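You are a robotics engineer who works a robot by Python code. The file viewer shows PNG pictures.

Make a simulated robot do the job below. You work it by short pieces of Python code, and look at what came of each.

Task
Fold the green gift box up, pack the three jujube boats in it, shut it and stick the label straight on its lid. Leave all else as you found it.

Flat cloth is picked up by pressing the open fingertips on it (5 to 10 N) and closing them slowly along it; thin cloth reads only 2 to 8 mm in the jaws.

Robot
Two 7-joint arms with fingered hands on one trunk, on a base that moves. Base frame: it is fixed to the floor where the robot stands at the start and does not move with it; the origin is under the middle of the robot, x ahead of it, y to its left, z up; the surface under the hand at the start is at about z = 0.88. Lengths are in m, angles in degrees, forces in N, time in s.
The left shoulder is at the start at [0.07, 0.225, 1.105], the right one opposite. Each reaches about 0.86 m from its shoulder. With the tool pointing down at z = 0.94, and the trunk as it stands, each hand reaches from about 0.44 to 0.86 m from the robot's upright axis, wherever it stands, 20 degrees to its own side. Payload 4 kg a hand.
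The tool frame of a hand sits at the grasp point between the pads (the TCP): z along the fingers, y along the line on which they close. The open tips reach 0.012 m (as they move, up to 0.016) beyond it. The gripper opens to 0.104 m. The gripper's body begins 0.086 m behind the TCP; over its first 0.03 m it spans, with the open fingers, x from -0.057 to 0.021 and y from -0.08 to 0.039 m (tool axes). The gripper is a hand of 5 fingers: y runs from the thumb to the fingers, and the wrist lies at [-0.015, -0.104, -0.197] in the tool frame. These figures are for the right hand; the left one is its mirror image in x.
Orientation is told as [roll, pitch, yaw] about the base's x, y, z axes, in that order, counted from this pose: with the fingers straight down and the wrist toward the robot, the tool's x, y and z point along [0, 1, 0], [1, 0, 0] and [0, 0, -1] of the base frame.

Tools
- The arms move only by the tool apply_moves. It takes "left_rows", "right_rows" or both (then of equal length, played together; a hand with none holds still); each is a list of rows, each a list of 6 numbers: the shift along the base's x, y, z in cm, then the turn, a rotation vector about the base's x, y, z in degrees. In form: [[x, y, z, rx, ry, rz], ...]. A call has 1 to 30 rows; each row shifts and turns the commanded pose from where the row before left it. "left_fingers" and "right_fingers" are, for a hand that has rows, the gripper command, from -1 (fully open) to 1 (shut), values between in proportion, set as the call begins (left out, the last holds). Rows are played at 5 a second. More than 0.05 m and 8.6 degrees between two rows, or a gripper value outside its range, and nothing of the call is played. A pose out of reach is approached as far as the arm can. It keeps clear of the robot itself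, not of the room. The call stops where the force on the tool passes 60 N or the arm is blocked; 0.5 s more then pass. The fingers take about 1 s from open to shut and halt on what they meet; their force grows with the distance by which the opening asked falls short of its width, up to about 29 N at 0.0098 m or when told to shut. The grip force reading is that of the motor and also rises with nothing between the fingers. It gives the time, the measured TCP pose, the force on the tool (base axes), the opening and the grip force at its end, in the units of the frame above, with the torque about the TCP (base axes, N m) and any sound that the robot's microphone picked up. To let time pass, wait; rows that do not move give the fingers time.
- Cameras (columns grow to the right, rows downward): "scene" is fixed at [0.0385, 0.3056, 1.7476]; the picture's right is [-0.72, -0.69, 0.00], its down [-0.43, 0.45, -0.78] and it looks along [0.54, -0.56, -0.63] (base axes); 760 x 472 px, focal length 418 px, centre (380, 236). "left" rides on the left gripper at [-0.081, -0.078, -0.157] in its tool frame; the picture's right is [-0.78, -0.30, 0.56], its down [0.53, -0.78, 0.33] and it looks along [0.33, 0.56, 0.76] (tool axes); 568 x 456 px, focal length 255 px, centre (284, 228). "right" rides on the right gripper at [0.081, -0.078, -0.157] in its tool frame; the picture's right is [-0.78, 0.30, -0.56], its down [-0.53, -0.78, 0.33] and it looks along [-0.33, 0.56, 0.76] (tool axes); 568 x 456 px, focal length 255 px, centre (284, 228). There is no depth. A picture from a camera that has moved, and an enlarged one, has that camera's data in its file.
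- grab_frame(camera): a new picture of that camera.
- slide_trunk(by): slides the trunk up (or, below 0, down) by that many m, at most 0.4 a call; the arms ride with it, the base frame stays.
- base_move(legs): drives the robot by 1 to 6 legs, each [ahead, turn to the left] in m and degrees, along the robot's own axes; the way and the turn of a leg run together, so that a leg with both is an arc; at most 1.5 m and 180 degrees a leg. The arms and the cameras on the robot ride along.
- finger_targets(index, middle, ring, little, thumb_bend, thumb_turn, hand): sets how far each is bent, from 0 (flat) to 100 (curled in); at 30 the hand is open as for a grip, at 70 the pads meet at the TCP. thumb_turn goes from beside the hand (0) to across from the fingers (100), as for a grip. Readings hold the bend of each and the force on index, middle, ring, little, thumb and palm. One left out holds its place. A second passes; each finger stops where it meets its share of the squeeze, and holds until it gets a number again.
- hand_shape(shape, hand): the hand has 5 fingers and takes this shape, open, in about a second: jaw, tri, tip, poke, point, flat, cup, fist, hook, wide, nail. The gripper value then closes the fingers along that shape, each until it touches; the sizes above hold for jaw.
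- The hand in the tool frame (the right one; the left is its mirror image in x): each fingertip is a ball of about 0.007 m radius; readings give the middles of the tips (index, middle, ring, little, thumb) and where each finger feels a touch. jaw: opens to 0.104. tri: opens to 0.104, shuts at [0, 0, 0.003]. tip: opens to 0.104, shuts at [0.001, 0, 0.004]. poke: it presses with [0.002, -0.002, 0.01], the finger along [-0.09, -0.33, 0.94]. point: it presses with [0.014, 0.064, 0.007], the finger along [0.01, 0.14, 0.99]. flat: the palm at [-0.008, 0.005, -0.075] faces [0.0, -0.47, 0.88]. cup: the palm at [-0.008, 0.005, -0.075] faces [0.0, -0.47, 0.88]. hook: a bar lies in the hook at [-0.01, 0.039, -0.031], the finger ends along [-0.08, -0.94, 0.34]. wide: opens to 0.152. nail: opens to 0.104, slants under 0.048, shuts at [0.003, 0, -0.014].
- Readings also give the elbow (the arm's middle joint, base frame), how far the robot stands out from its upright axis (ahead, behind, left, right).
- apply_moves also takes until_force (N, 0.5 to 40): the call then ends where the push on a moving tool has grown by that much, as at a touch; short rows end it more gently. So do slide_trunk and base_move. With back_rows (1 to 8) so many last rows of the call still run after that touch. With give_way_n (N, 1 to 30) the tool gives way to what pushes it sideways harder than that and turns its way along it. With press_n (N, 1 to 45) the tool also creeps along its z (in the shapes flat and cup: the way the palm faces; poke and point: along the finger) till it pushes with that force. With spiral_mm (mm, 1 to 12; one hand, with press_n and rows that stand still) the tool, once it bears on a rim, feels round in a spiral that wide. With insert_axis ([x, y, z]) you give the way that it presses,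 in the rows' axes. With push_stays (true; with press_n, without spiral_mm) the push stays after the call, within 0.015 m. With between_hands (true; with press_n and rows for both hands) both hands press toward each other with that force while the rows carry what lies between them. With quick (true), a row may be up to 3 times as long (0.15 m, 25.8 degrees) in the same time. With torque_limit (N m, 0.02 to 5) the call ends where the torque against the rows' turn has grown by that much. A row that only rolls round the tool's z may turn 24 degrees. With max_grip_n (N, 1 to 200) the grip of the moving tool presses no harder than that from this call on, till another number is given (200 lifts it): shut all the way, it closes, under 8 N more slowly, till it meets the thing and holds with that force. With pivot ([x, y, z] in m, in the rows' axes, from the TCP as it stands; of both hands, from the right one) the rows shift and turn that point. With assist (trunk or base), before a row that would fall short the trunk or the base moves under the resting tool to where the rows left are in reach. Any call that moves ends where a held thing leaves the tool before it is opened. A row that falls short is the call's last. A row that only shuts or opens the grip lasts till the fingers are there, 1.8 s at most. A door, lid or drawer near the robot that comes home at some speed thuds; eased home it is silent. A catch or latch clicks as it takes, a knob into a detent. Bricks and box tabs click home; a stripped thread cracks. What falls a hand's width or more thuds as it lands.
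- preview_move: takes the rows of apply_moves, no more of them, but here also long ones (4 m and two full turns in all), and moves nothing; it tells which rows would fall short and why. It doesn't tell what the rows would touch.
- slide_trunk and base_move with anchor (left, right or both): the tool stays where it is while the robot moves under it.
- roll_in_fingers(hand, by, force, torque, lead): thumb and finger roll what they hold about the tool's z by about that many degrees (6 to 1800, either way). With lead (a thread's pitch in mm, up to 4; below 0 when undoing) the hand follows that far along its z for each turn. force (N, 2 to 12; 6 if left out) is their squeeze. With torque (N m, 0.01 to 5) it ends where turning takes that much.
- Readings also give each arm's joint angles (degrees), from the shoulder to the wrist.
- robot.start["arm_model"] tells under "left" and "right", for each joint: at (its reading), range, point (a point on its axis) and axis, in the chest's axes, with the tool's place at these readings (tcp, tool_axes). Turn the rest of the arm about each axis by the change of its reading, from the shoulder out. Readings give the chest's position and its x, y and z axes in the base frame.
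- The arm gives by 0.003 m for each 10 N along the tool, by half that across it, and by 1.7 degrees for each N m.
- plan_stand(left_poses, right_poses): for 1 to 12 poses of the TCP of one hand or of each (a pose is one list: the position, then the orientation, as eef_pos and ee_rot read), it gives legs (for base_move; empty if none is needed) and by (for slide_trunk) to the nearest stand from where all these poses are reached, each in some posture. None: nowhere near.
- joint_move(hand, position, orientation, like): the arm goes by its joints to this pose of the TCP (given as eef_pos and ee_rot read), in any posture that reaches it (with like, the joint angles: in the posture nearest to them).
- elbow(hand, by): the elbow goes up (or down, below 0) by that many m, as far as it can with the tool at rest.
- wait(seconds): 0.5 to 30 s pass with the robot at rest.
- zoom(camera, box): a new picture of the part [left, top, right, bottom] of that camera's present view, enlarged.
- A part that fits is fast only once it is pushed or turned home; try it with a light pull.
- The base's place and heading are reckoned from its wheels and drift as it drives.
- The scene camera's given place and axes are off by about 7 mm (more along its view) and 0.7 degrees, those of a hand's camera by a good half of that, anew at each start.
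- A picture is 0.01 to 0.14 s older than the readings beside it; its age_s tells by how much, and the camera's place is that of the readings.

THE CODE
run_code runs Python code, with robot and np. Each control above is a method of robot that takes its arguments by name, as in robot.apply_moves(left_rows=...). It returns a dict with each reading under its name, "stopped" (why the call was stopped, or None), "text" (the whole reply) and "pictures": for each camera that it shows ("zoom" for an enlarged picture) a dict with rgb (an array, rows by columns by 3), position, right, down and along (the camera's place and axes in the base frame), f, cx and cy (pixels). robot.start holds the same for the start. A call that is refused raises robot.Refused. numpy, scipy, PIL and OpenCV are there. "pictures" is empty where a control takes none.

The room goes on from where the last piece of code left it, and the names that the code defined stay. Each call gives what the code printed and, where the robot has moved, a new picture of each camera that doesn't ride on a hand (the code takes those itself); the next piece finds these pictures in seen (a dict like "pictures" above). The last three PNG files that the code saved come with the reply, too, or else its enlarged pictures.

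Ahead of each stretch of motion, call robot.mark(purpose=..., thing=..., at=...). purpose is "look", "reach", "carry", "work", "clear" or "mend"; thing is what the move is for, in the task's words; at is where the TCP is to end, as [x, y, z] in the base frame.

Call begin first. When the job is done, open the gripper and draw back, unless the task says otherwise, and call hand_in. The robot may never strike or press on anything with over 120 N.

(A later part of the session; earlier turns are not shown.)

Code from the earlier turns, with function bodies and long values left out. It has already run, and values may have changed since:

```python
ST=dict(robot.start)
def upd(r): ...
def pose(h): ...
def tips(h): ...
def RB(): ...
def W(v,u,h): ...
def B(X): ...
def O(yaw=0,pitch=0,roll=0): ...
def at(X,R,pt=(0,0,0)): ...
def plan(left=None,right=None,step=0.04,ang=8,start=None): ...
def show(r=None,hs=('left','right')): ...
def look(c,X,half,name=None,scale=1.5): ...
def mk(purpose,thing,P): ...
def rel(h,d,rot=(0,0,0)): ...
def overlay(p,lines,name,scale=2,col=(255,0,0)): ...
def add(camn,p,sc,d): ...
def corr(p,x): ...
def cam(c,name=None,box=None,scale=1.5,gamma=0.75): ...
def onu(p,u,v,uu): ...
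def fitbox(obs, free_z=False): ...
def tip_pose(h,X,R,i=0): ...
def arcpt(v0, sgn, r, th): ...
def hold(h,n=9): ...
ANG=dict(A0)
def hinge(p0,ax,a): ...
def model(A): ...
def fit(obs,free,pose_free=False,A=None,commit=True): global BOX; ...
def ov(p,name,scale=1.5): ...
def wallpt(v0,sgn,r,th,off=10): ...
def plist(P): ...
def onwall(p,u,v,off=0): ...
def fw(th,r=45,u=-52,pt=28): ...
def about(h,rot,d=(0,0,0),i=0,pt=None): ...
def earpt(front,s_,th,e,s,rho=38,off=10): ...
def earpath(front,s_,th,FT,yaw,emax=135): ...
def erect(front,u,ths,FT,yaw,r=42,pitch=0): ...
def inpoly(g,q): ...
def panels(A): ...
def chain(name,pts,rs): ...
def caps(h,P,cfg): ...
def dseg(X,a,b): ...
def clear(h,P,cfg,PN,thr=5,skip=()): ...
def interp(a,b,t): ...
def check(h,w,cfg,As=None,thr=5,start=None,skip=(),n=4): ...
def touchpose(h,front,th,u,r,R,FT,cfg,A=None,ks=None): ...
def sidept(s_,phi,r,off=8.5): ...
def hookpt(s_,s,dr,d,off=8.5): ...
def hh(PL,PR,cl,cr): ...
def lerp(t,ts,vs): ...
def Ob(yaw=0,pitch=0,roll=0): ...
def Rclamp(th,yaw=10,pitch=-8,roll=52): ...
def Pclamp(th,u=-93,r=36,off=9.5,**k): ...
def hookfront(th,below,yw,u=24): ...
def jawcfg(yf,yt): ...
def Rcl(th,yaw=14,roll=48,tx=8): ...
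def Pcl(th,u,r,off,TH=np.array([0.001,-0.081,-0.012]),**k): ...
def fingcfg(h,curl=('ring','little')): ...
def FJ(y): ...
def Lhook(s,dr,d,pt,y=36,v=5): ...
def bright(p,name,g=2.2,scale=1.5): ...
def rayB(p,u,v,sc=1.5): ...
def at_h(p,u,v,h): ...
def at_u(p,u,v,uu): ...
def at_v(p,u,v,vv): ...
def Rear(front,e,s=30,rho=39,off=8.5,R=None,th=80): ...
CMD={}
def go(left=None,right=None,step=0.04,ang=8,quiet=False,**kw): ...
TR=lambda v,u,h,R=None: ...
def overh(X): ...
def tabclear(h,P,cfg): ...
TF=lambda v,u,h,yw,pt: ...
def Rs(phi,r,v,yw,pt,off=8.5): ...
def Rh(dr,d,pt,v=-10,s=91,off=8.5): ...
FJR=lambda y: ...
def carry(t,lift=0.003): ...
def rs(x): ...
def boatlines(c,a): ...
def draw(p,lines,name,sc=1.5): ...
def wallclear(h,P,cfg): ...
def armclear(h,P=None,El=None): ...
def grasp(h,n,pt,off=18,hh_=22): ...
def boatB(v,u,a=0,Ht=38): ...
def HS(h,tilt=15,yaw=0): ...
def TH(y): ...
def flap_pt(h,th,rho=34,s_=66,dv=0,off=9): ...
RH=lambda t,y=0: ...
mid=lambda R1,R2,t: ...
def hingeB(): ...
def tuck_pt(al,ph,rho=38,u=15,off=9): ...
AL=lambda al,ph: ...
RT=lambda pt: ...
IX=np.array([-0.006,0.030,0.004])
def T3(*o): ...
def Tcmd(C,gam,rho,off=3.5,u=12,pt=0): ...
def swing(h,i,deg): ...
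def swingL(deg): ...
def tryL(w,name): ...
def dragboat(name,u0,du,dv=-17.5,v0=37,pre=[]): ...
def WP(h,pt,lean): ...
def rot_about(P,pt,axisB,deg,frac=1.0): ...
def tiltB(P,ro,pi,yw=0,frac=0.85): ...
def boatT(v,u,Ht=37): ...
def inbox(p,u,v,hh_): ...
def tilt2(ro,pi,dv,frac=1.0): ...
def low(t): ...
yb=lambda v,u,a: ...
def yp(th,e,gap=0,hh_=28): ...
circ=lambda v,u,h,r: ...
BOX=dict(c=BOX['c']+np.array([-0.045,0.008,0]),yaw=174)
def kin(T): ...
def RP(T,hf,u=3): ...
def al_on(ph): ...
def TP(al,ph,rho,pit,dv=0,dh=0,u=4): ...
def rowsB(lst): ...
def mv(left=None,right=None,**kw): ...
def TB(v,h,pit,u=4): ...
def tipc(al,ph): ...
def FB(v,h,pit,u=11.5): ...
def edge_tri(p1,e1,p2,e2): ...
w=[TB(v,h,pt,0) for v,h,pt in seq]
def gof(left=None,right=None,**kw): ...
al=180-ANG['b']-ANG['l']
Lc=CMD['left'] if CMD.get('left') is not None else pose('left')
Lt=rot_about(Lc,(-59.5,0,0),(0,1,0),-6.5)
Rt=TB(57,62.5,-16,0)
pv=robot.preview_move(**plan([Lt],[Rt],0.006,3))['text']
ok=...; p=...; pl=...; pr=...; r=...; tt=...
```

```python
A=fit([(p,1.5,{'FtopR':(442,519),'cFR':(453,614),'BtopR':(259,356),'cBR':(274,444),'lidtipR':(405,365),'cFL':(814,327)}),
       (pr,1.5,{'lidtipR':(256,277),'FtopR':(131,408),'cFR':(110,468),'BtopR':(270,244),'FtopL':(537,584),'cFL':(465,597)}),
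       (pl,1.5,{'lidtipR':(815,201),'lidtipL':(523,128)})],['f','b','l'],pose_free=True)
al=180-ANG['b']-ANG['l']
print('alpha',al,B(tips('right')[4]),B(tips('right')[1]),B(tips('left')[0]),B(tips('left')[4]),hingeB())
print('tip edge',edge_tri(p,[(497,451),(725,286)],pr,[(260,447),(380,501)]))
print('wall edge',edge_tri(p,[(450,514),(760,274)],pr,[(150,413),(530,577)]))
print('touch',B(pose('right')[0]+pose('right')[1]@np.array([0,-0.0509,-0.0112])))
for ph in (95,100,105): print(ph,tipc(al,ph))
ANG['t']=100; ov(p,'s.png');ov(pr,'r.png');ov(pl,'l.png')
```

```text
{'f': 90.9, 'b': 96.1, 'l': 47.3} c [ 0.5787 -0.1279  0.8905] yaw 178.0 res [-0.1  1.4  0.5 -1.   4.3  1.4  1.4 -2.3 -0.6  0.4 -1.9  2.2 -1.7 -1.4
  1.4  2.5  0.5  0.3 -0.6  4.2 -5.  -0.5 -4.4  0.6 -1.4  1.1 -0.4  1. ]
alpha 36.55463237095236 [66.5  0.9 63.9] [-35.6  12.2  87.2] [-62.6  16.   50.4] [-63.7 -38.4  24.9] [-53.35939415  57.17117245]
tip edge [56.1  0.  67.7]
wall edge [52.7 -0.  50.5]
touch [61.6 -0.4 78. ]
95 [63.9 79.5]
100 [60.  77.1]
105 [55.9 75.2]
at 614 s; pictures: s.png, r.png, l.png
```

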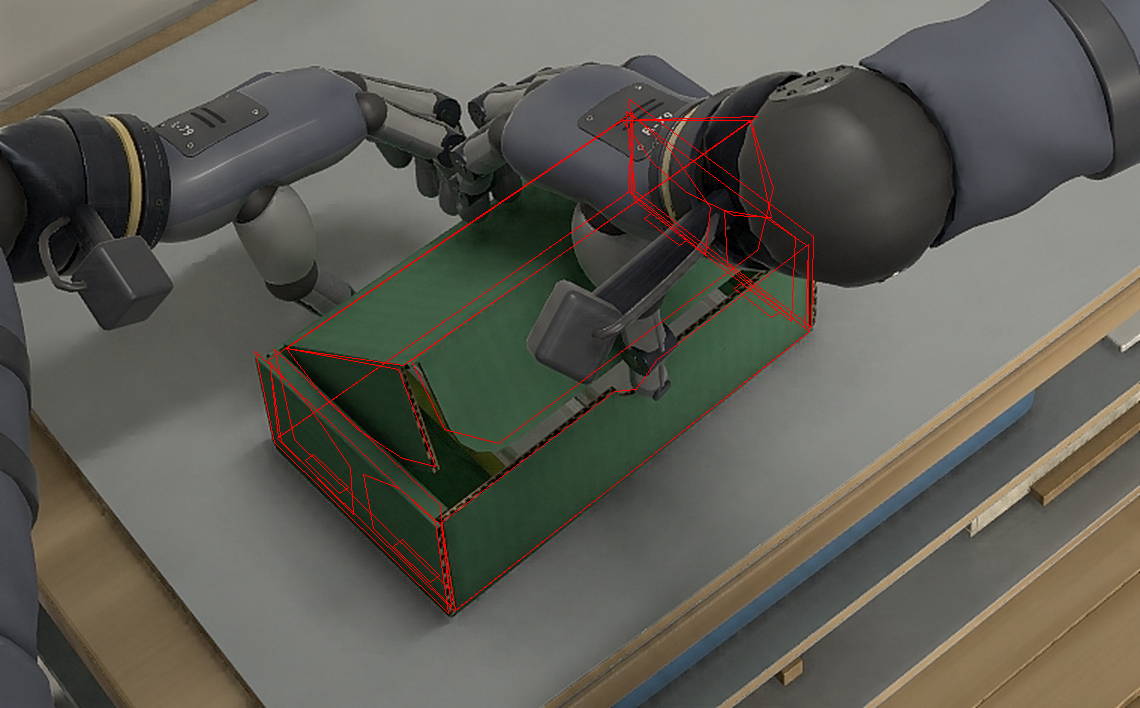

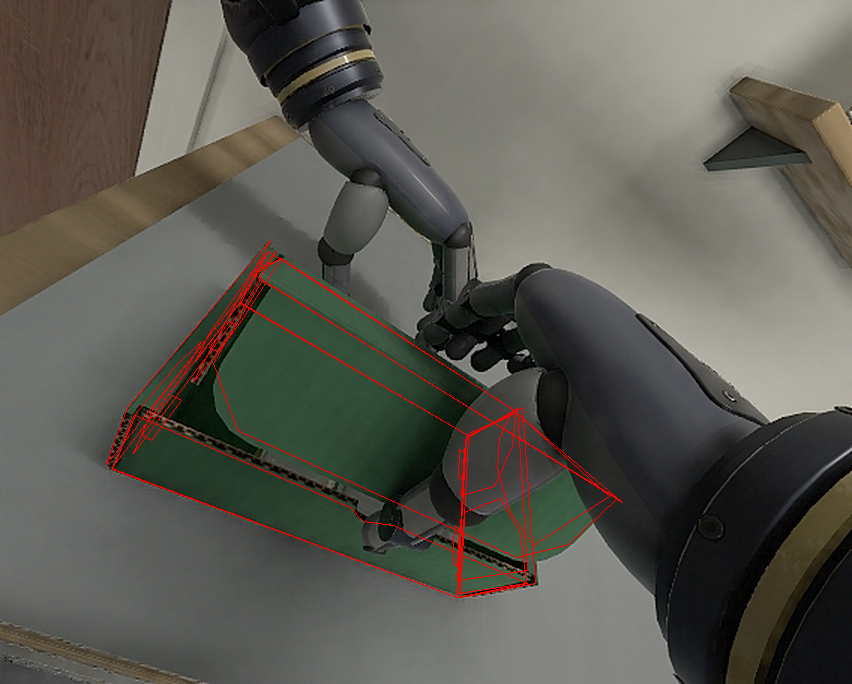

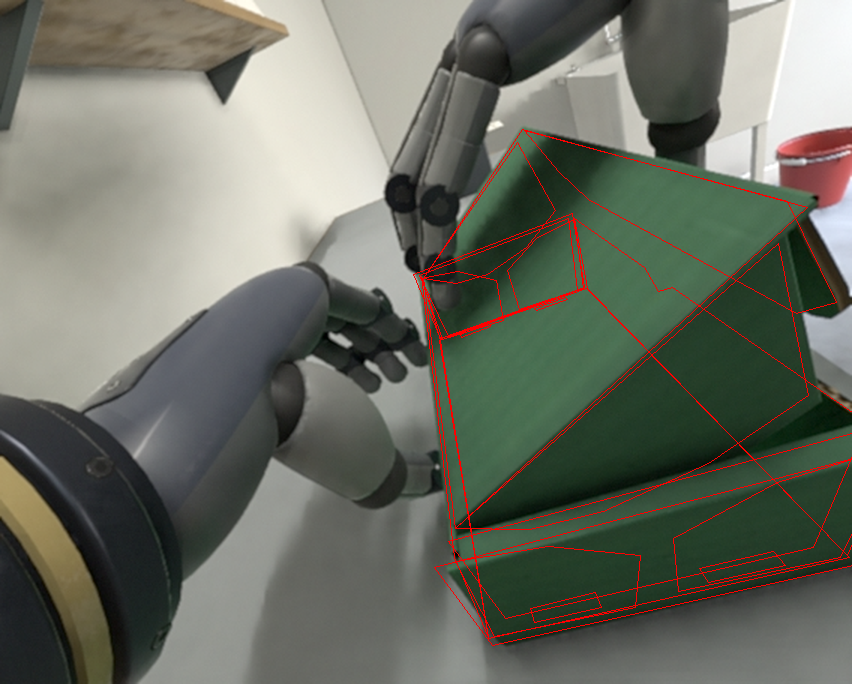

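```python
CMD['left']=None;CMD['right']=None
Lt=rot_about(pose('left'),(-59.5,0,0),(0,1,0),-6.5,0.5)
Rt=rel('right',(-8.5,-0.5,-0.5))
print(B(Lt[0]+Lt[1]@IX),B(Lt[0]+Lt[1]@np.array(ST['left_fingertips'][4])),hh(Lt,Rt,jawcfg(30,30),jawcfg(46,58)))
pv=robot.preview_move(**plan([Lt],[Rt],0.004,3))['text']; print(pv[:100])
if pv.startswith('every'):
    mk('work','green gift box tuck',Rt)
    r=gof(left=[Lt],right=[Rt],step=0.004,ang=3,until_force=10)
    tt=r.get('right_touch'); print(tt,r['right_fingertips'])
    p=look('scene',W(20,0,40),60,'s.png'); pl=cam('left','l.png'); pr=cam('right','r.png')
```

```text
[-68.5  16.6  49.4] [-67.3 -38.4  24. ] (np.float64(19.7), 'index', 'mid')
every row is in reach
left fingertips at the last pose, as now bent (base frame): [[0.646, -0.146, 0
stopped: None t 615.1
  > left joints allow a turn about the tool's z of: [0.0, -140.0]
  > right joints allow a turn about the tool's z of: [110.0, -220.0]
left tcpB [-70.4 -14.   38.2] rot [-23.3, -23.5, -84.7] F(box) [-1.6 -0.4 -1.6] gap 0.0443 ff [0.3, 0.0, 0.1, 0.0, 1.8, 0.1]
   index [-66.1  14.1  49.1] mid [-82.8  14.8  42.9] thumb [-66.1 -41.1  23.5] q [79.5, 7.7, -67.2, 28.0, 130.0, -78.3, -60.1]
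right tcpB [ 1.5 -0.  79.4] rot [0.0, -14.8, -3.2] F(box) [ 2.7  0.7 -0.5] gap 0.0908 ff [0.1, 0.0, 0.1, 0.0, 2.8, 0.1]
   index [-43.7  -5.4  88. ] mid [-43.7  11.2  86.3] thumb [58.5  0.1 63.2] q [98.9, 29.3, -95.0, 110.6, 45.6, -75.5, 82.5]
[None, None, None, None, [0.0007, -0.0507, -0.0108]] [[0.0063, 0.0458, 0.0032], [-0.0103, 0.0457, 0.005], [-0.0271, 0.0462, 0.0004], [-0.0442, 0.0476, -0.0148], [-0.0014, -0.0592, 0.0012]]
at 615 s; pictures: scene, s.png, l.png, r.png
```

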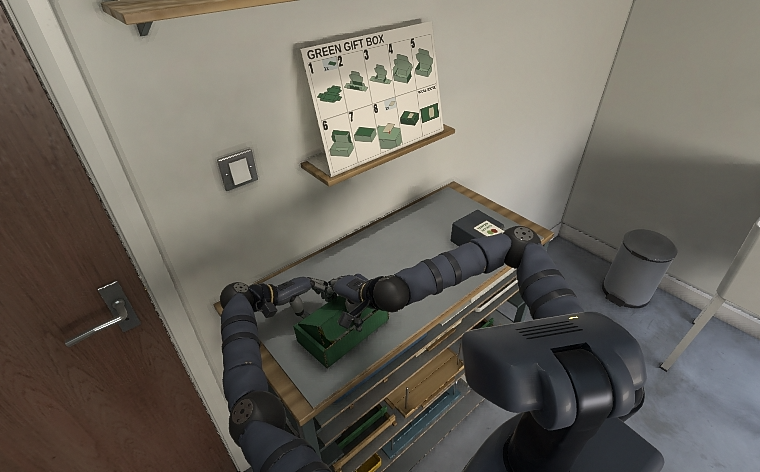

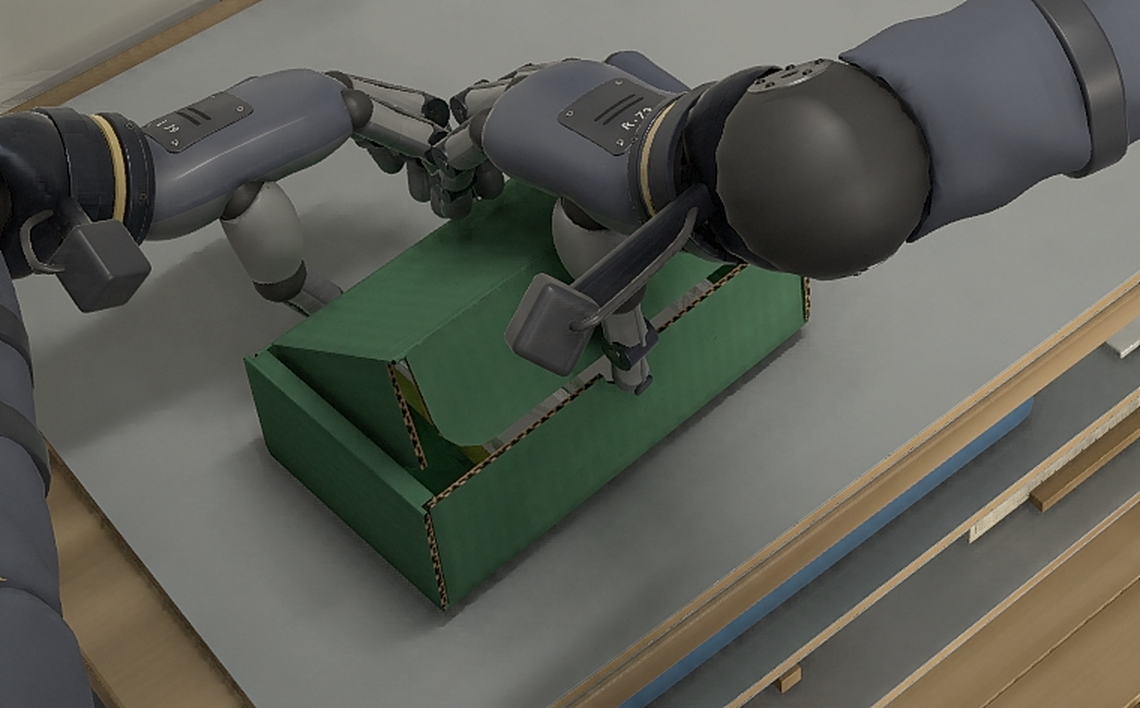

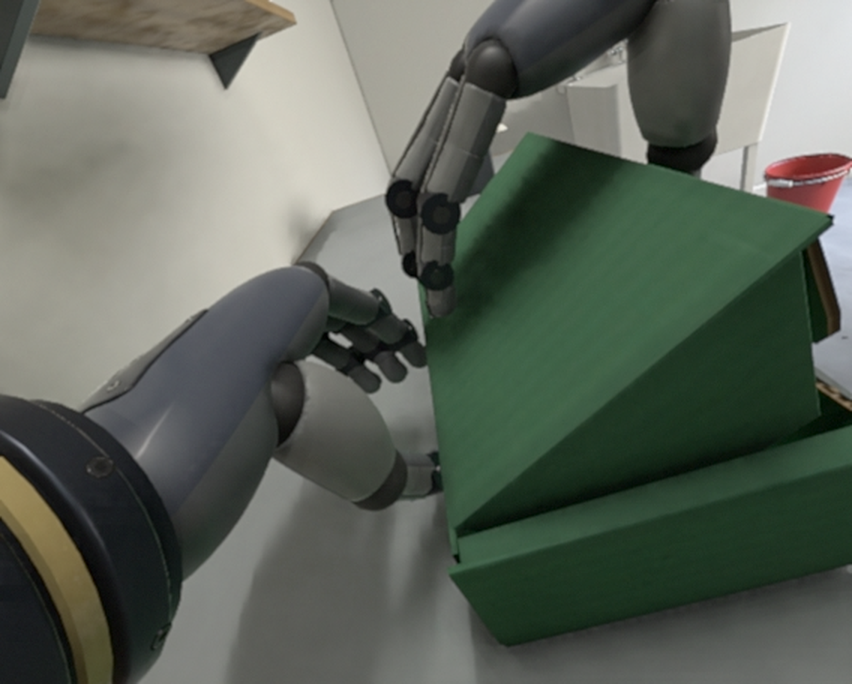

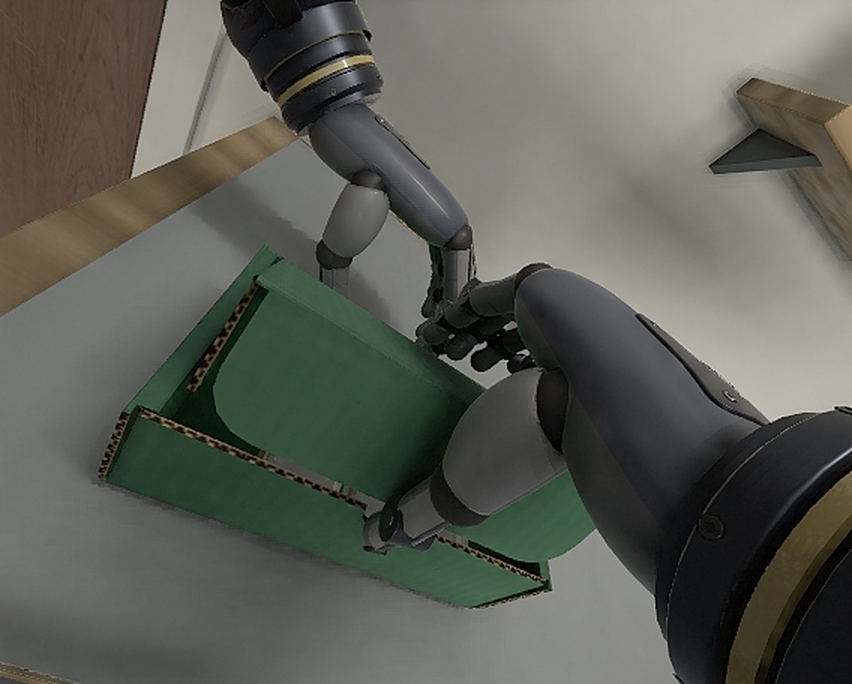

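```python
Bsave=dict(BOX); Asave=dict(ANG)
A=fit([(p,1.5,{'FtopR':(429,507),'cFR':(446,608),'BtopR':(245,355),'cBR':(268,452),'lidtipR':(391,361),'cFL':(807,320)}),
       (pr,1.5,{'lidtipR':(255,277),'FtopR':(128,408),'cFR':(100,480),'BtopR':(265,245),'FtopL':(551,587),'cFL':(472,608)}),
       (pl,1.5,{'lidtipR':(831,220),'lidtipL':(529,133)})],['f','b','l','ty','dz'],pose_free=True)
P_,_=model(ANG); print({k:np.round(P_[k],1) for k in('nL','nR','lidtipR','cFR','cBR','BtopR')})
print(B(tips('right')[4]),B(tips('right')[1]),B(tips('left')[0]),B(tips('left')[4]))
print('tip edge',edge_tri(p,[(484,446),(712,277)],pr,[(260,447),(380,501)]))
print('wall edge',edge_tri(p,[(437,502),(745,266)],pr,[(147,413),(540,579)]))
print('touch',B(pose('right')[0]+pose('right')[1]@np.array([0,-0.0507,-0.0108])))
ANG['t']=102; ov(p,'s.png');ov(pr,'r.png');ov(pl,'l.png')
```

```text
{'f': 90.0, 'b': 93.1, 'l': 56.0, 'ty': -4.8, 'dz': 8.3} c [ 0.5781 -0.1263  0.8905] yaw 178.6 res [ 0.1 -0.3  1.  -2.1  2.5 -0.2  1.1 -2.6 -1.2  0.4 -0.7 -0.8 -2.7 -2.1
 -0.1  0.9 -1.4 -0.5  0.9  0.7 -1.7 -0.3 -0.1  0.7  1.4  0.5 -1.1  0.3]
{'nL': array([54.5, 11.5, 69.8]), 'nR': array([ 54.5, -11.5,  69.8]), 'lidtipR': array([ 28.6, -93. , 125.3]), 'cFR': array([  59.3, -101. ,   13.3]), 'cBR': array([ -59.3, -101. ,    3.2]), 'BtopR': array([ -61. , -100.5,   60.2])}
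[57.8  1.1 63.2] [-44.3  13.3  86.3] [-66.6  16.4  49.1] [-67.2 -38.8  23.5]
tip edge [48.5 -0.  69.4]
wall edge [47.1 -0.  57.2]
touch [52.6 -0.1 76.9]
at 615 s; pictures: s.png, r.png, l.png
```

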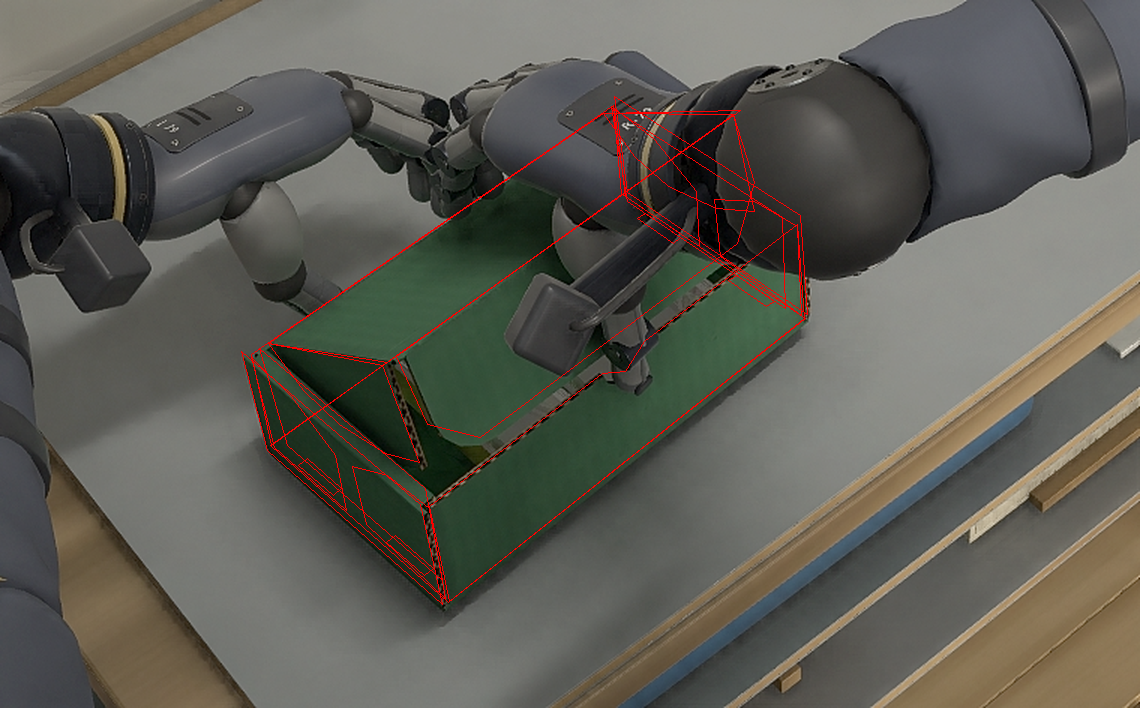

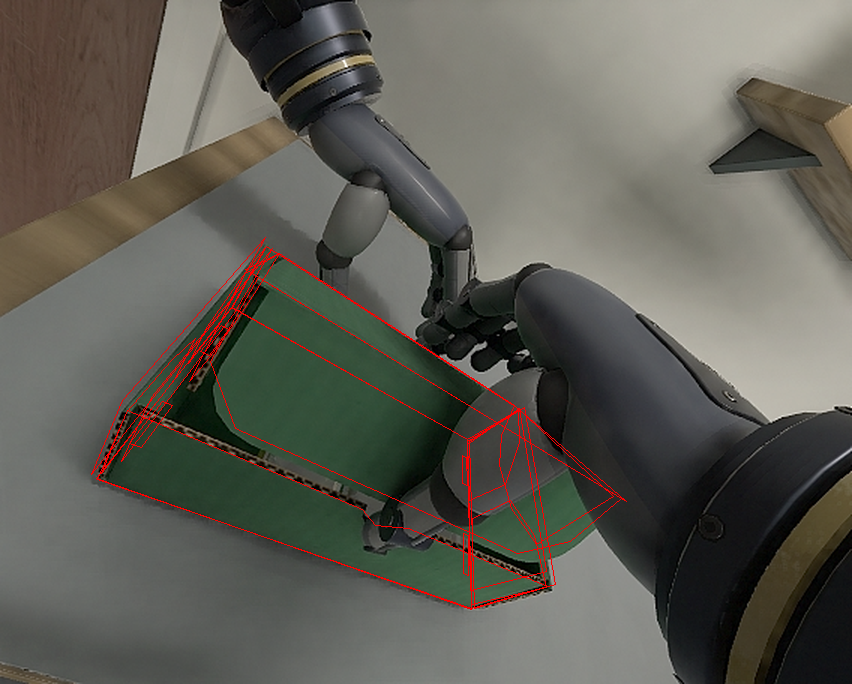

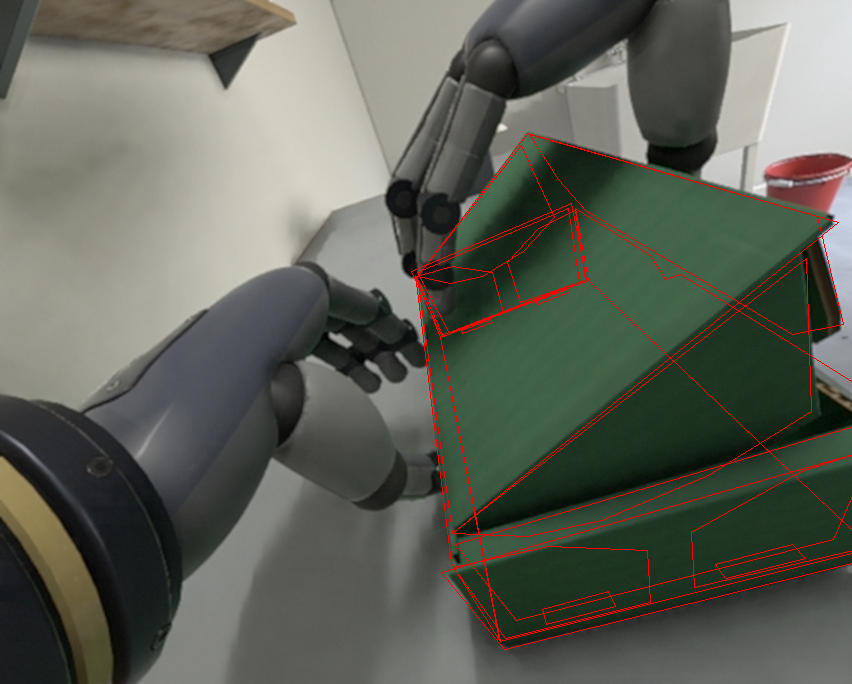

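```python
BOX=Bsave; ANG.update(ty=0,dz=0)
mk('work','green gift box lid',pose('right'))
r=upd(robot.finger_targets(hand='right',index=49,middle=49,ring=49,little=49)); show(r); print(r.get('right_touch'),r['right_fingertips'])
p=look('scene',W(20,0,40),60,'s.png'); pl=cam('left','l.png'); pr=cam('right','r.png')
```

```text
stopped: None t 616.5
left tcpB [-70.3 -13.6  38. ] rot [-23.3, -23.5, -84.6] F(box) [ 0.1 -0.4  0. ] gap 0.0434 ff [0.1, 0.1, 0.0, 0.1, 0.3, 0.0]
   index [-66.   14.5  48.9] mid [-82.8  15.2  42.7] thumb [-64.9 -38.6  23.6] q [79.5, 7.6, -67.3, 27.9, 130.0, -78.3, -60.1]
right tcpB [-0.7 -0.3 79.9] rot [-0.2, -15.5, -3.5] F(box) [-1.5  2.1  2.9] gap 0.0777 ff [1.8, 3.7, 0.1, 0.1, 3.3, 0.0]
   index [-34.4  -6.9  85. ] mid [-33.   11.4  84.9] thumb [56.1 -0.4 63. ] q [98.9, 29.4, -95.1, 110.6, 45.1, -75.4, 82.8]
[[0.0075, 0.0279, 0.0075], [-0.0134, 0.0317, 0.0096], None, None, [0.0007, -0.0517, -0.01]] [[0.0075, 0.0337, 0.0041], [-0.0108, 0.0328, 0.004], [-0.0267, 0.0361, 0.0], [-0.0414, 0.0368, -0.0121], [-0.0014, -0.0592, 0.0012]]
at 616 s; pictures: scene, s.png, l.png, r.png
```

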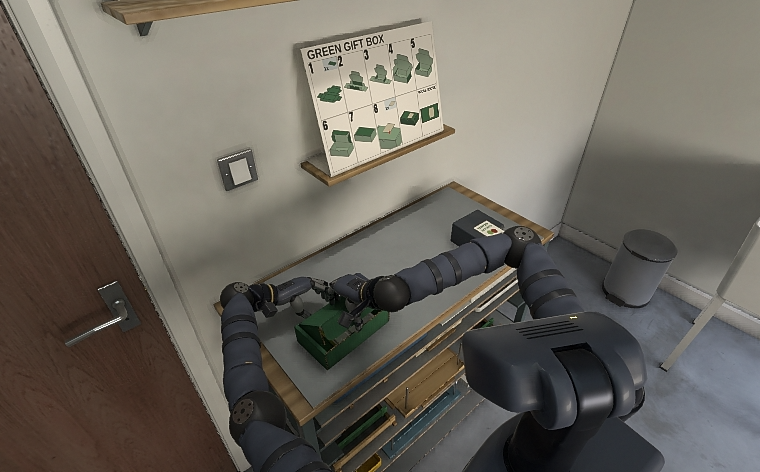

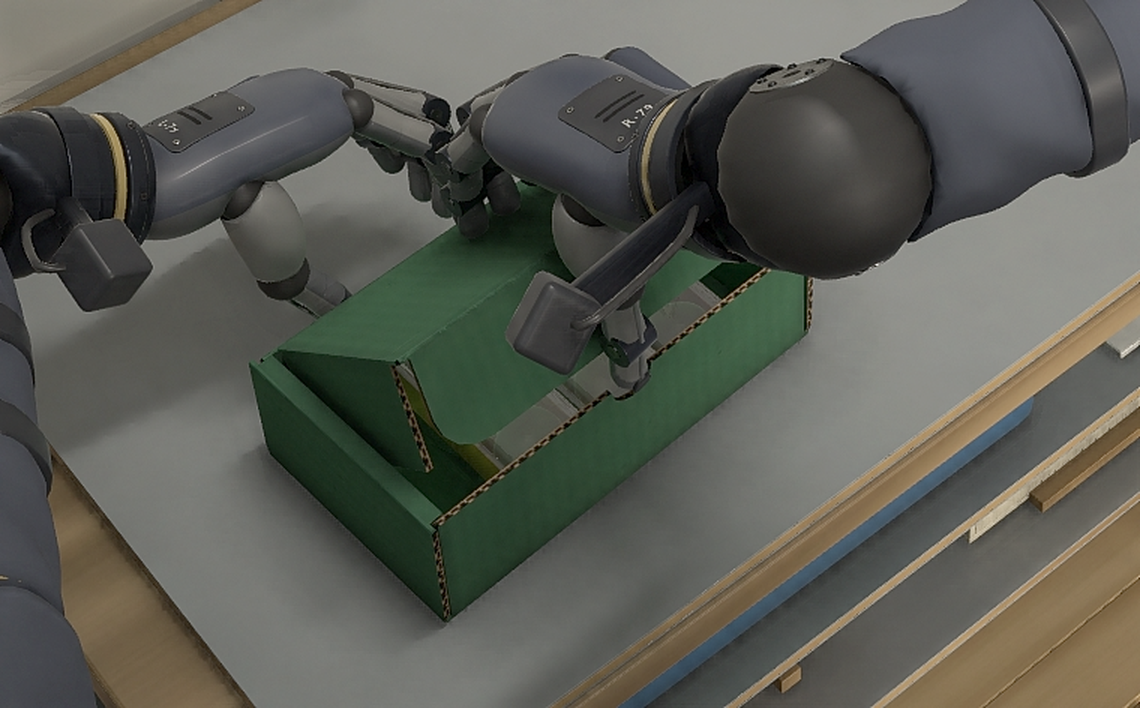

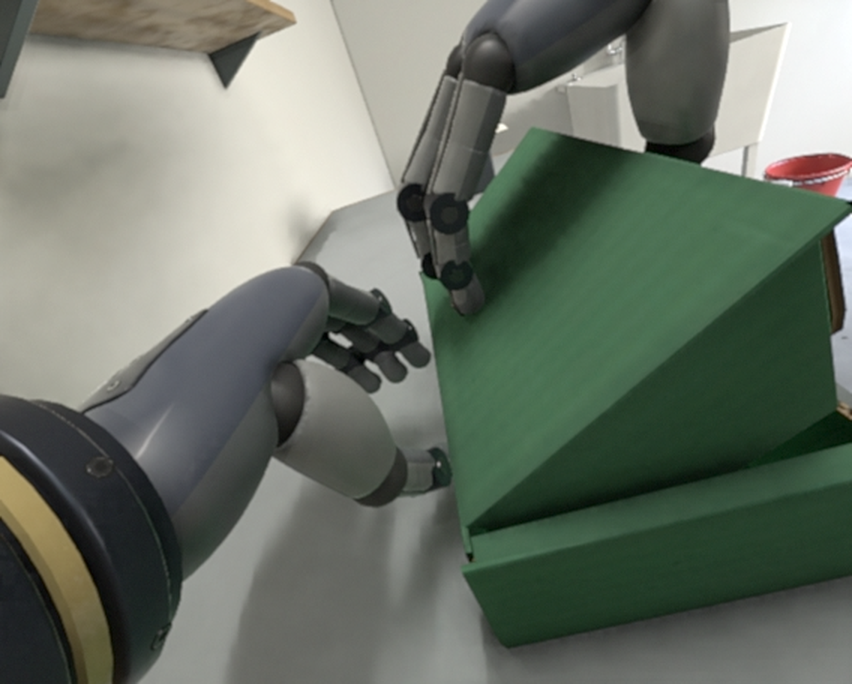

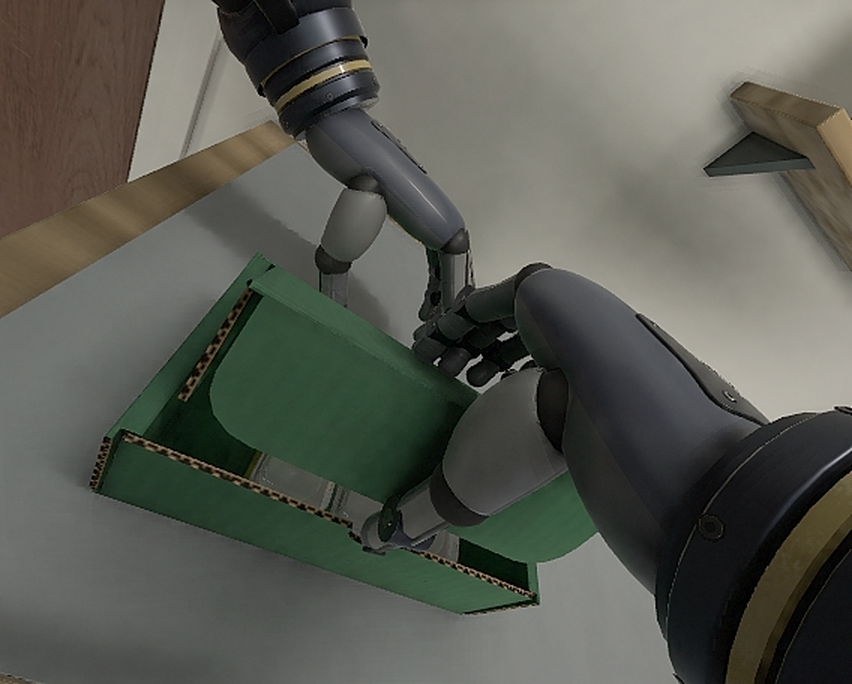

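```python
A=fit([(p,1.5,{'FtopR':(435,527),'cFR':(448,620),'BtopR':(251,364),'cBR':(268,452),'lidtipR':(397,363),'cFL':(809,333)}),
       (pr,1.5,{'lidtipR':(247,283),'FtopR':(109,434),'cFR':(92,492),'BtopR':(260,253),'FtopL':(538,602),'cFL':(463,613)}),
       (pl,1.5,{'lidtipR':(852,204),'lidtipL':(533,128)})],['f','b','l'],pose_free=True)
al=180-ANG['b']-ANG['l']
print('alpha',al,B(tips('right')[4]),B(tips('right')[1]),B(tips('right')[0]),B(tips('left')[0]),B(tips('left')[4]),hingeB())
print('touch',B(pose('right')[0]+pose('right')[1]@np.array([0,-0.0517,-0.010])))
for ph in (105,110,115): print(ph,tipc(al,ph))
ANG['t']=110; ov(p,'s.png');ov(pr,'r.png');ov(pl,'l.png')
print(B(CMD['right'][0]),B(pose('right')[0]))
```

```text
{'f': 91.2, 'b': 95.5, 'l': 46.0} c [ 0.5796 -0.1267  0.8905] yaw 178.5 res [ 0.6  1.2  0.6 -0.1  4.1  1.1  0.8 -2.  -1.8  0.2 -2.3  1.5 -0.7 -1.7
  2.5  1.4  0.8 -0.2  0.3  3.4 -3.9 -0.7 -2.7  1.1  0.4  1.9 -1.   1.4]
alpha 38.520233486500025 [56.9  0.3 63. ] [-32.1  12.9  84.9] [-33.7  -5.4  85. ] [-65.1  16.3  48.9] [-64.4 -36.8  23.6] [-53.97452442  57.23389834]
touch [52.6 -1.  75.8]
105 [54.6 79. ]
110 [50.4 77.2]
115 [46.1 75.8]
[ 1.9  1.5 79.7] [ 0.1  0.9 79.9]
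at 616 s; pictures: s.png, r.png, l.png
```

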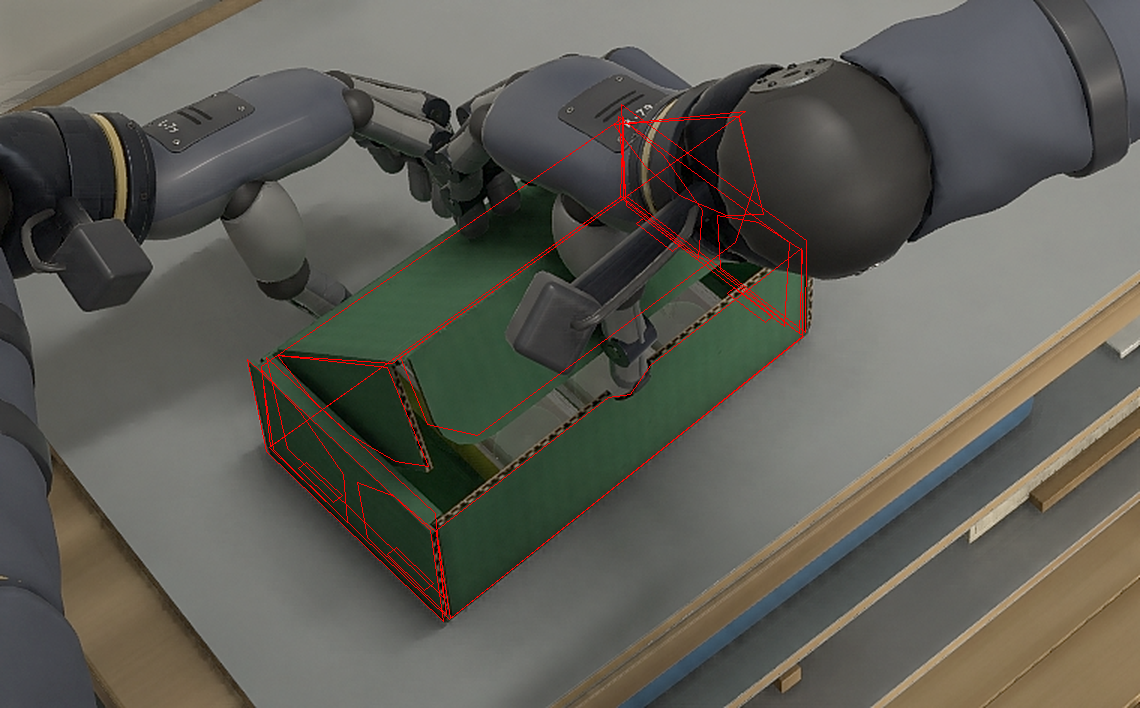

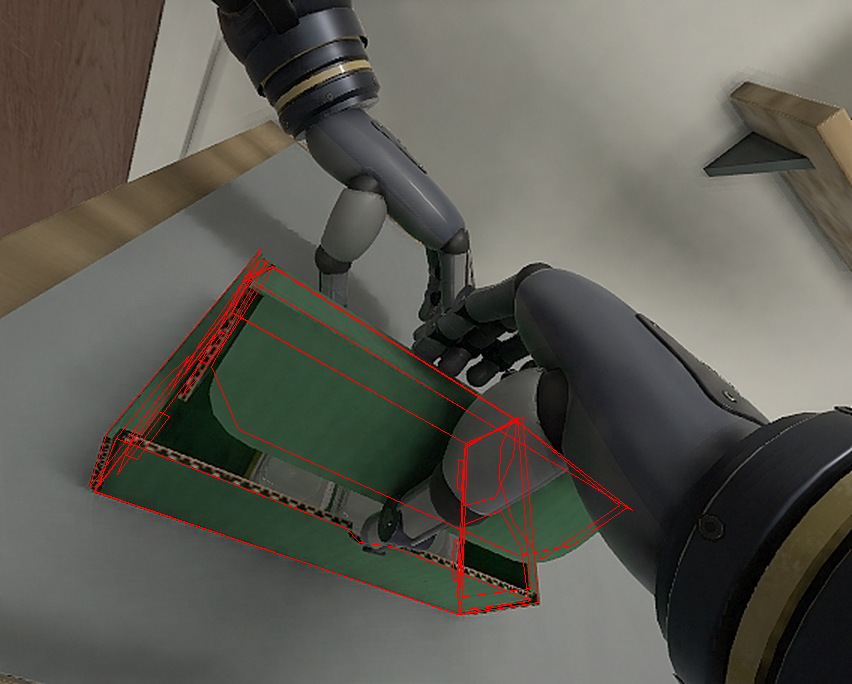

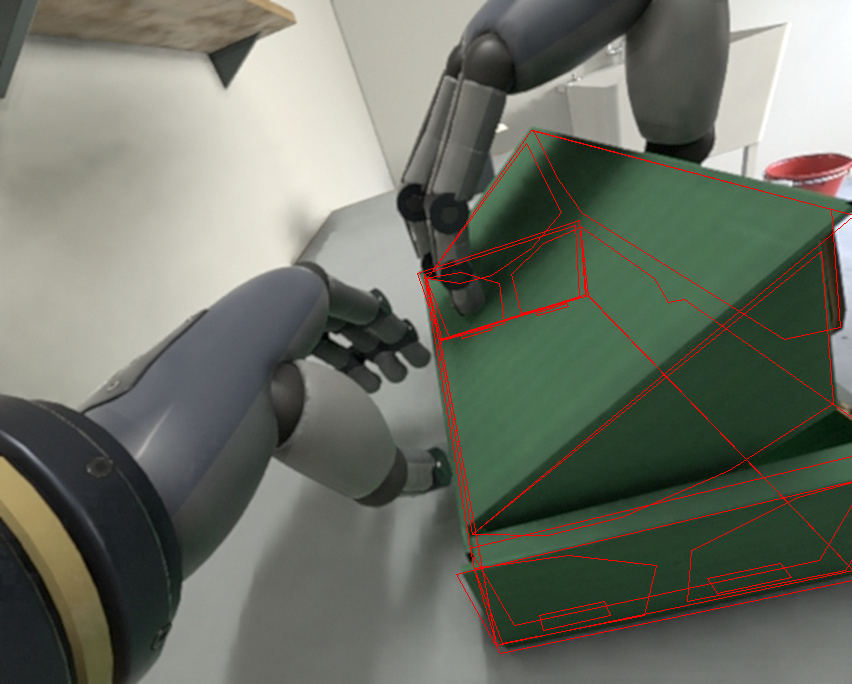

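```python
THo2=np.array([-0.001,-0.059,0.0012])
def TB2(v,h,pit,u=0): return at(W(v,u,h),O(178.2,pit),THo2)
print(B(CMD['right'][0]+CMD['right'][1]@THo2))
w=[TB2(59.3,60.8,-12),TB2(60.5,60,-7.5)]
print([B(P[0]+P[1]@np.array(ST['right_fingertips'][1])) for P in w])
mk('work','green gift box lid',w[-1])
r=gof(right=w,step=0.004,ang=2.5,until_force=14); show(None,['left'])
print(r.get('right_touch'),r['right_fingertips'])
p=look('scene',W(20,0,40),60,'s.png'); pl=cam('left','l.png'); pr=cam('right','r.png')
```

```text
[58.6  0.7 63.4]
[array([-30.7,  12.6,  77.1]), array([-30.5,  12.7,  69.2])]
stopped: None t 617.9
  > right joints allow a turn about the tool's z of: [130.0, -200.0]
right tcpB [ 1.7  0.  75.5] rot [0.0, -9.0, -3.4] F(box) [-0.2  3.2  9.8] gap 0.0785 ff [1.3, 10.3, 0.0, 0.1, 3.0, 0.0]
   index [-32.5  -5.9  77. ] mid [-34.6  12.5  77.4] thumb [61.  -2.2 65.2] q [98.9, 28.0, -93.7, 106.1, 53.2, -75.3, 77.6]
left tcpB [-68.2 -10.1  38.3] rot [-23.3, -23.5, -84.6] F(box) [ 0.2 -0.9 -0.5] gap 0.0435 ff [0.0, 0.0, 0.1, 0.0, 0.2, 0.0]
   index [-63.7  17.9  49.2] mid [-80.5  18.8  43. ] thumb [-63.5 -36.2  24.1] q [79.5, 7.6, -67.2, 27.9, 130.0, -78.3, -60.1]
[[0.0069, 0.0303, 0.0089], [-0.0141, 0.0361, 0.0124], None, None, [-0.0003, -0.0531, 0.0029]] [[0.0071, 0.0338, 0.0039], [-0.0112, 0.0365, 0.0039], [-0.0271, 0.0336, 0.0001], [-0.0414, 0.0368, -0.0121], [0.0002, -0.0603, 0.0009]]
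at 618 s; pictures: scene, s.png, l.png, r.png
```

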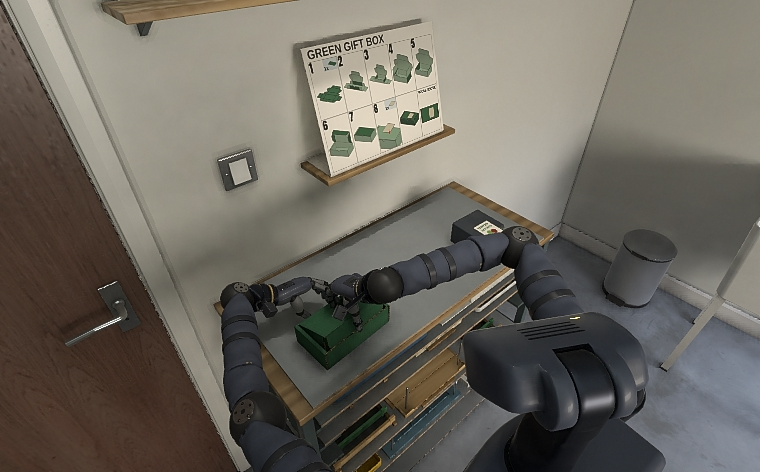

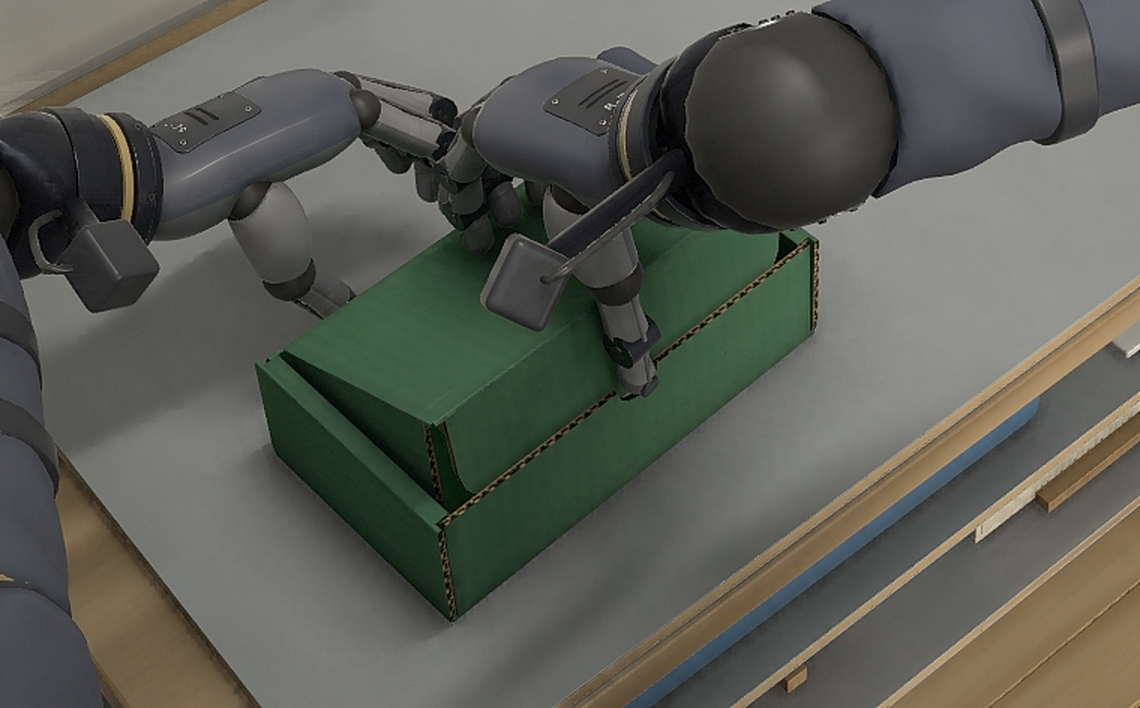

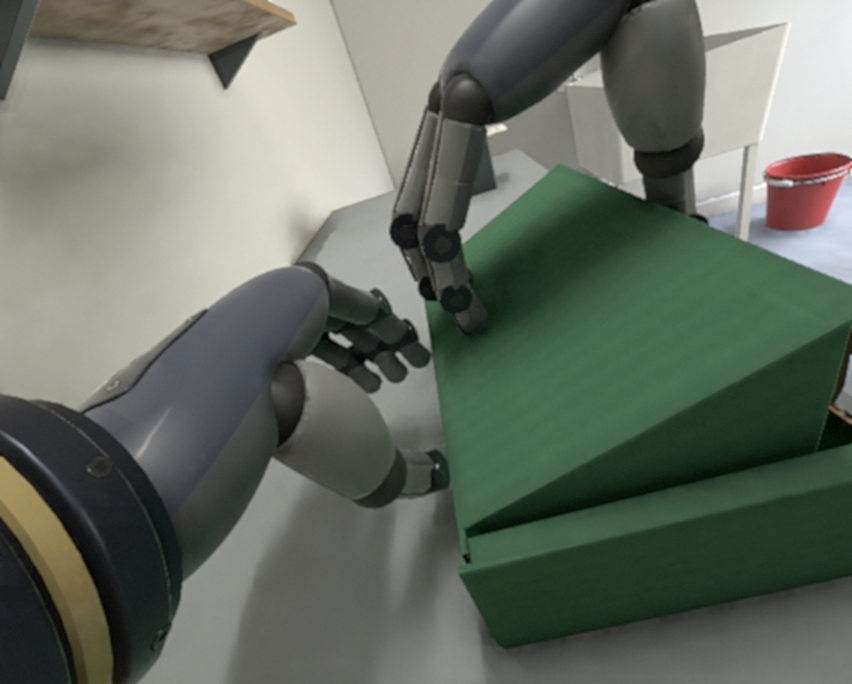

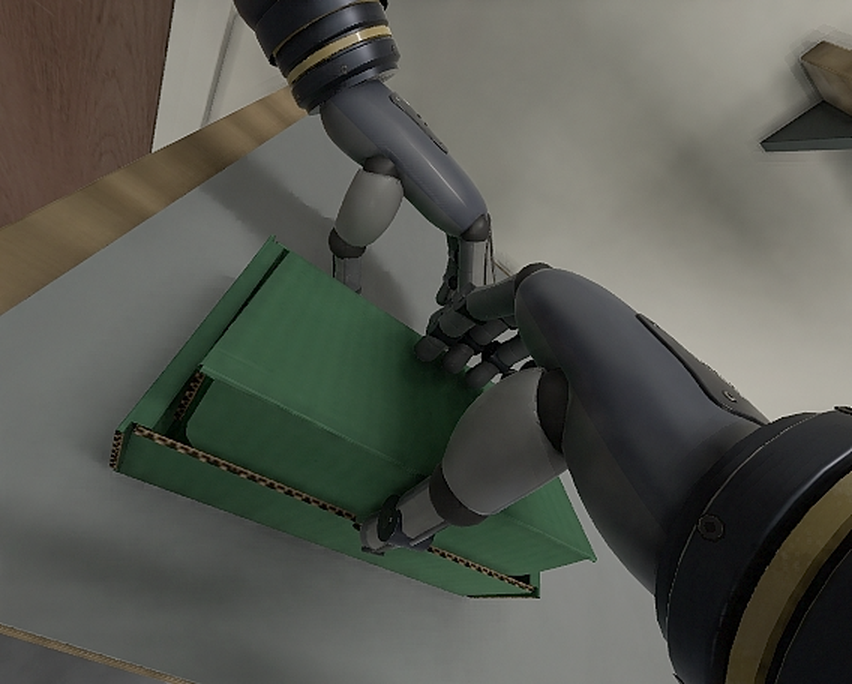

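```python
A=fit([(p,1.5,{'FtopR':(442,527),'cFR':(453,621),'BtopR':(257,364),'cBR':(274,452),'lidtipR':(430,424),'cFL':(814,332),'FtopL':(815,241)}),
       (pr,1.5,{'lidtipR':(198,369),'FtopR':(120,428),'cFR':(113,470),'BtopR':(273,237),'FtopL':(539,596),'lidtipL':(595,560)}),
       (pl,1.5,{'lidtipL':(559,166)})],['f','b','l'],pose_free=True)
al=180-ANG['b']-ANG['l']; print('alpha',al,B(tips('right')[1]),B(tips('right')[4]),hingeB())
MF2=np.array([-0.0108,0.0333,0.004])
def FB2(v,h,pit=-9,u=10): return at(W(v,u,h),O(180,pit),MF2)
t_=np.tan(np.radians(al)); hv=hingeB()[0]
w=[FB2(-22,57.3+(-22-hv)*t_+11.5,-8),FB2(26,57.3+(26-hv)*t_+12.5,-8)]
w2=[FB2(31,82,-8),FB2(33,60,-8)]
print([B(P[0]+P[1]@MF2) for P in w],[B(P[0]+P[1]@THo2) for P in w+w2])
print(robot.preview_move(**plan(None,w+w2,0.02,8))['text'][:100])
```

```text
{'f': 91.1, 'b': 94.5, 'l': 61.5} c [ 0.5788 -0.1269  0.8905] yaw 178.3 res [ 0.4  1.4  1.3 -0.3  4.1  0.5  1.3 -2.  -1.   0.5 -1.1  2.5 -2.3  3.7
 -0.8 -2.6  2.3  1.2  0.5  0.1  0.6  3.5 -5.5 -0.6 -0.4 -0.4 -0.2  0.3]
alpha 23.995924525631338 [-35.4  12.1  77.4] [60.3 -2.2 65.2] [-54.98022109  57.32208648]
[array([-22. ,  10. ,  83.5]), array([ 26. ,  10. , 105.8])] [array([69.8,  0.2, 73.4]), array([117.8,   0.2,  95.8]), array([122.8,   0.2,  71.9]), array([124.8,   0.2,  49.9])]
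every row is in reach
right fingertips at the last pose, as now bent (base frame): [[0.546, -0.119,
at 618 s; pictures: scene
```

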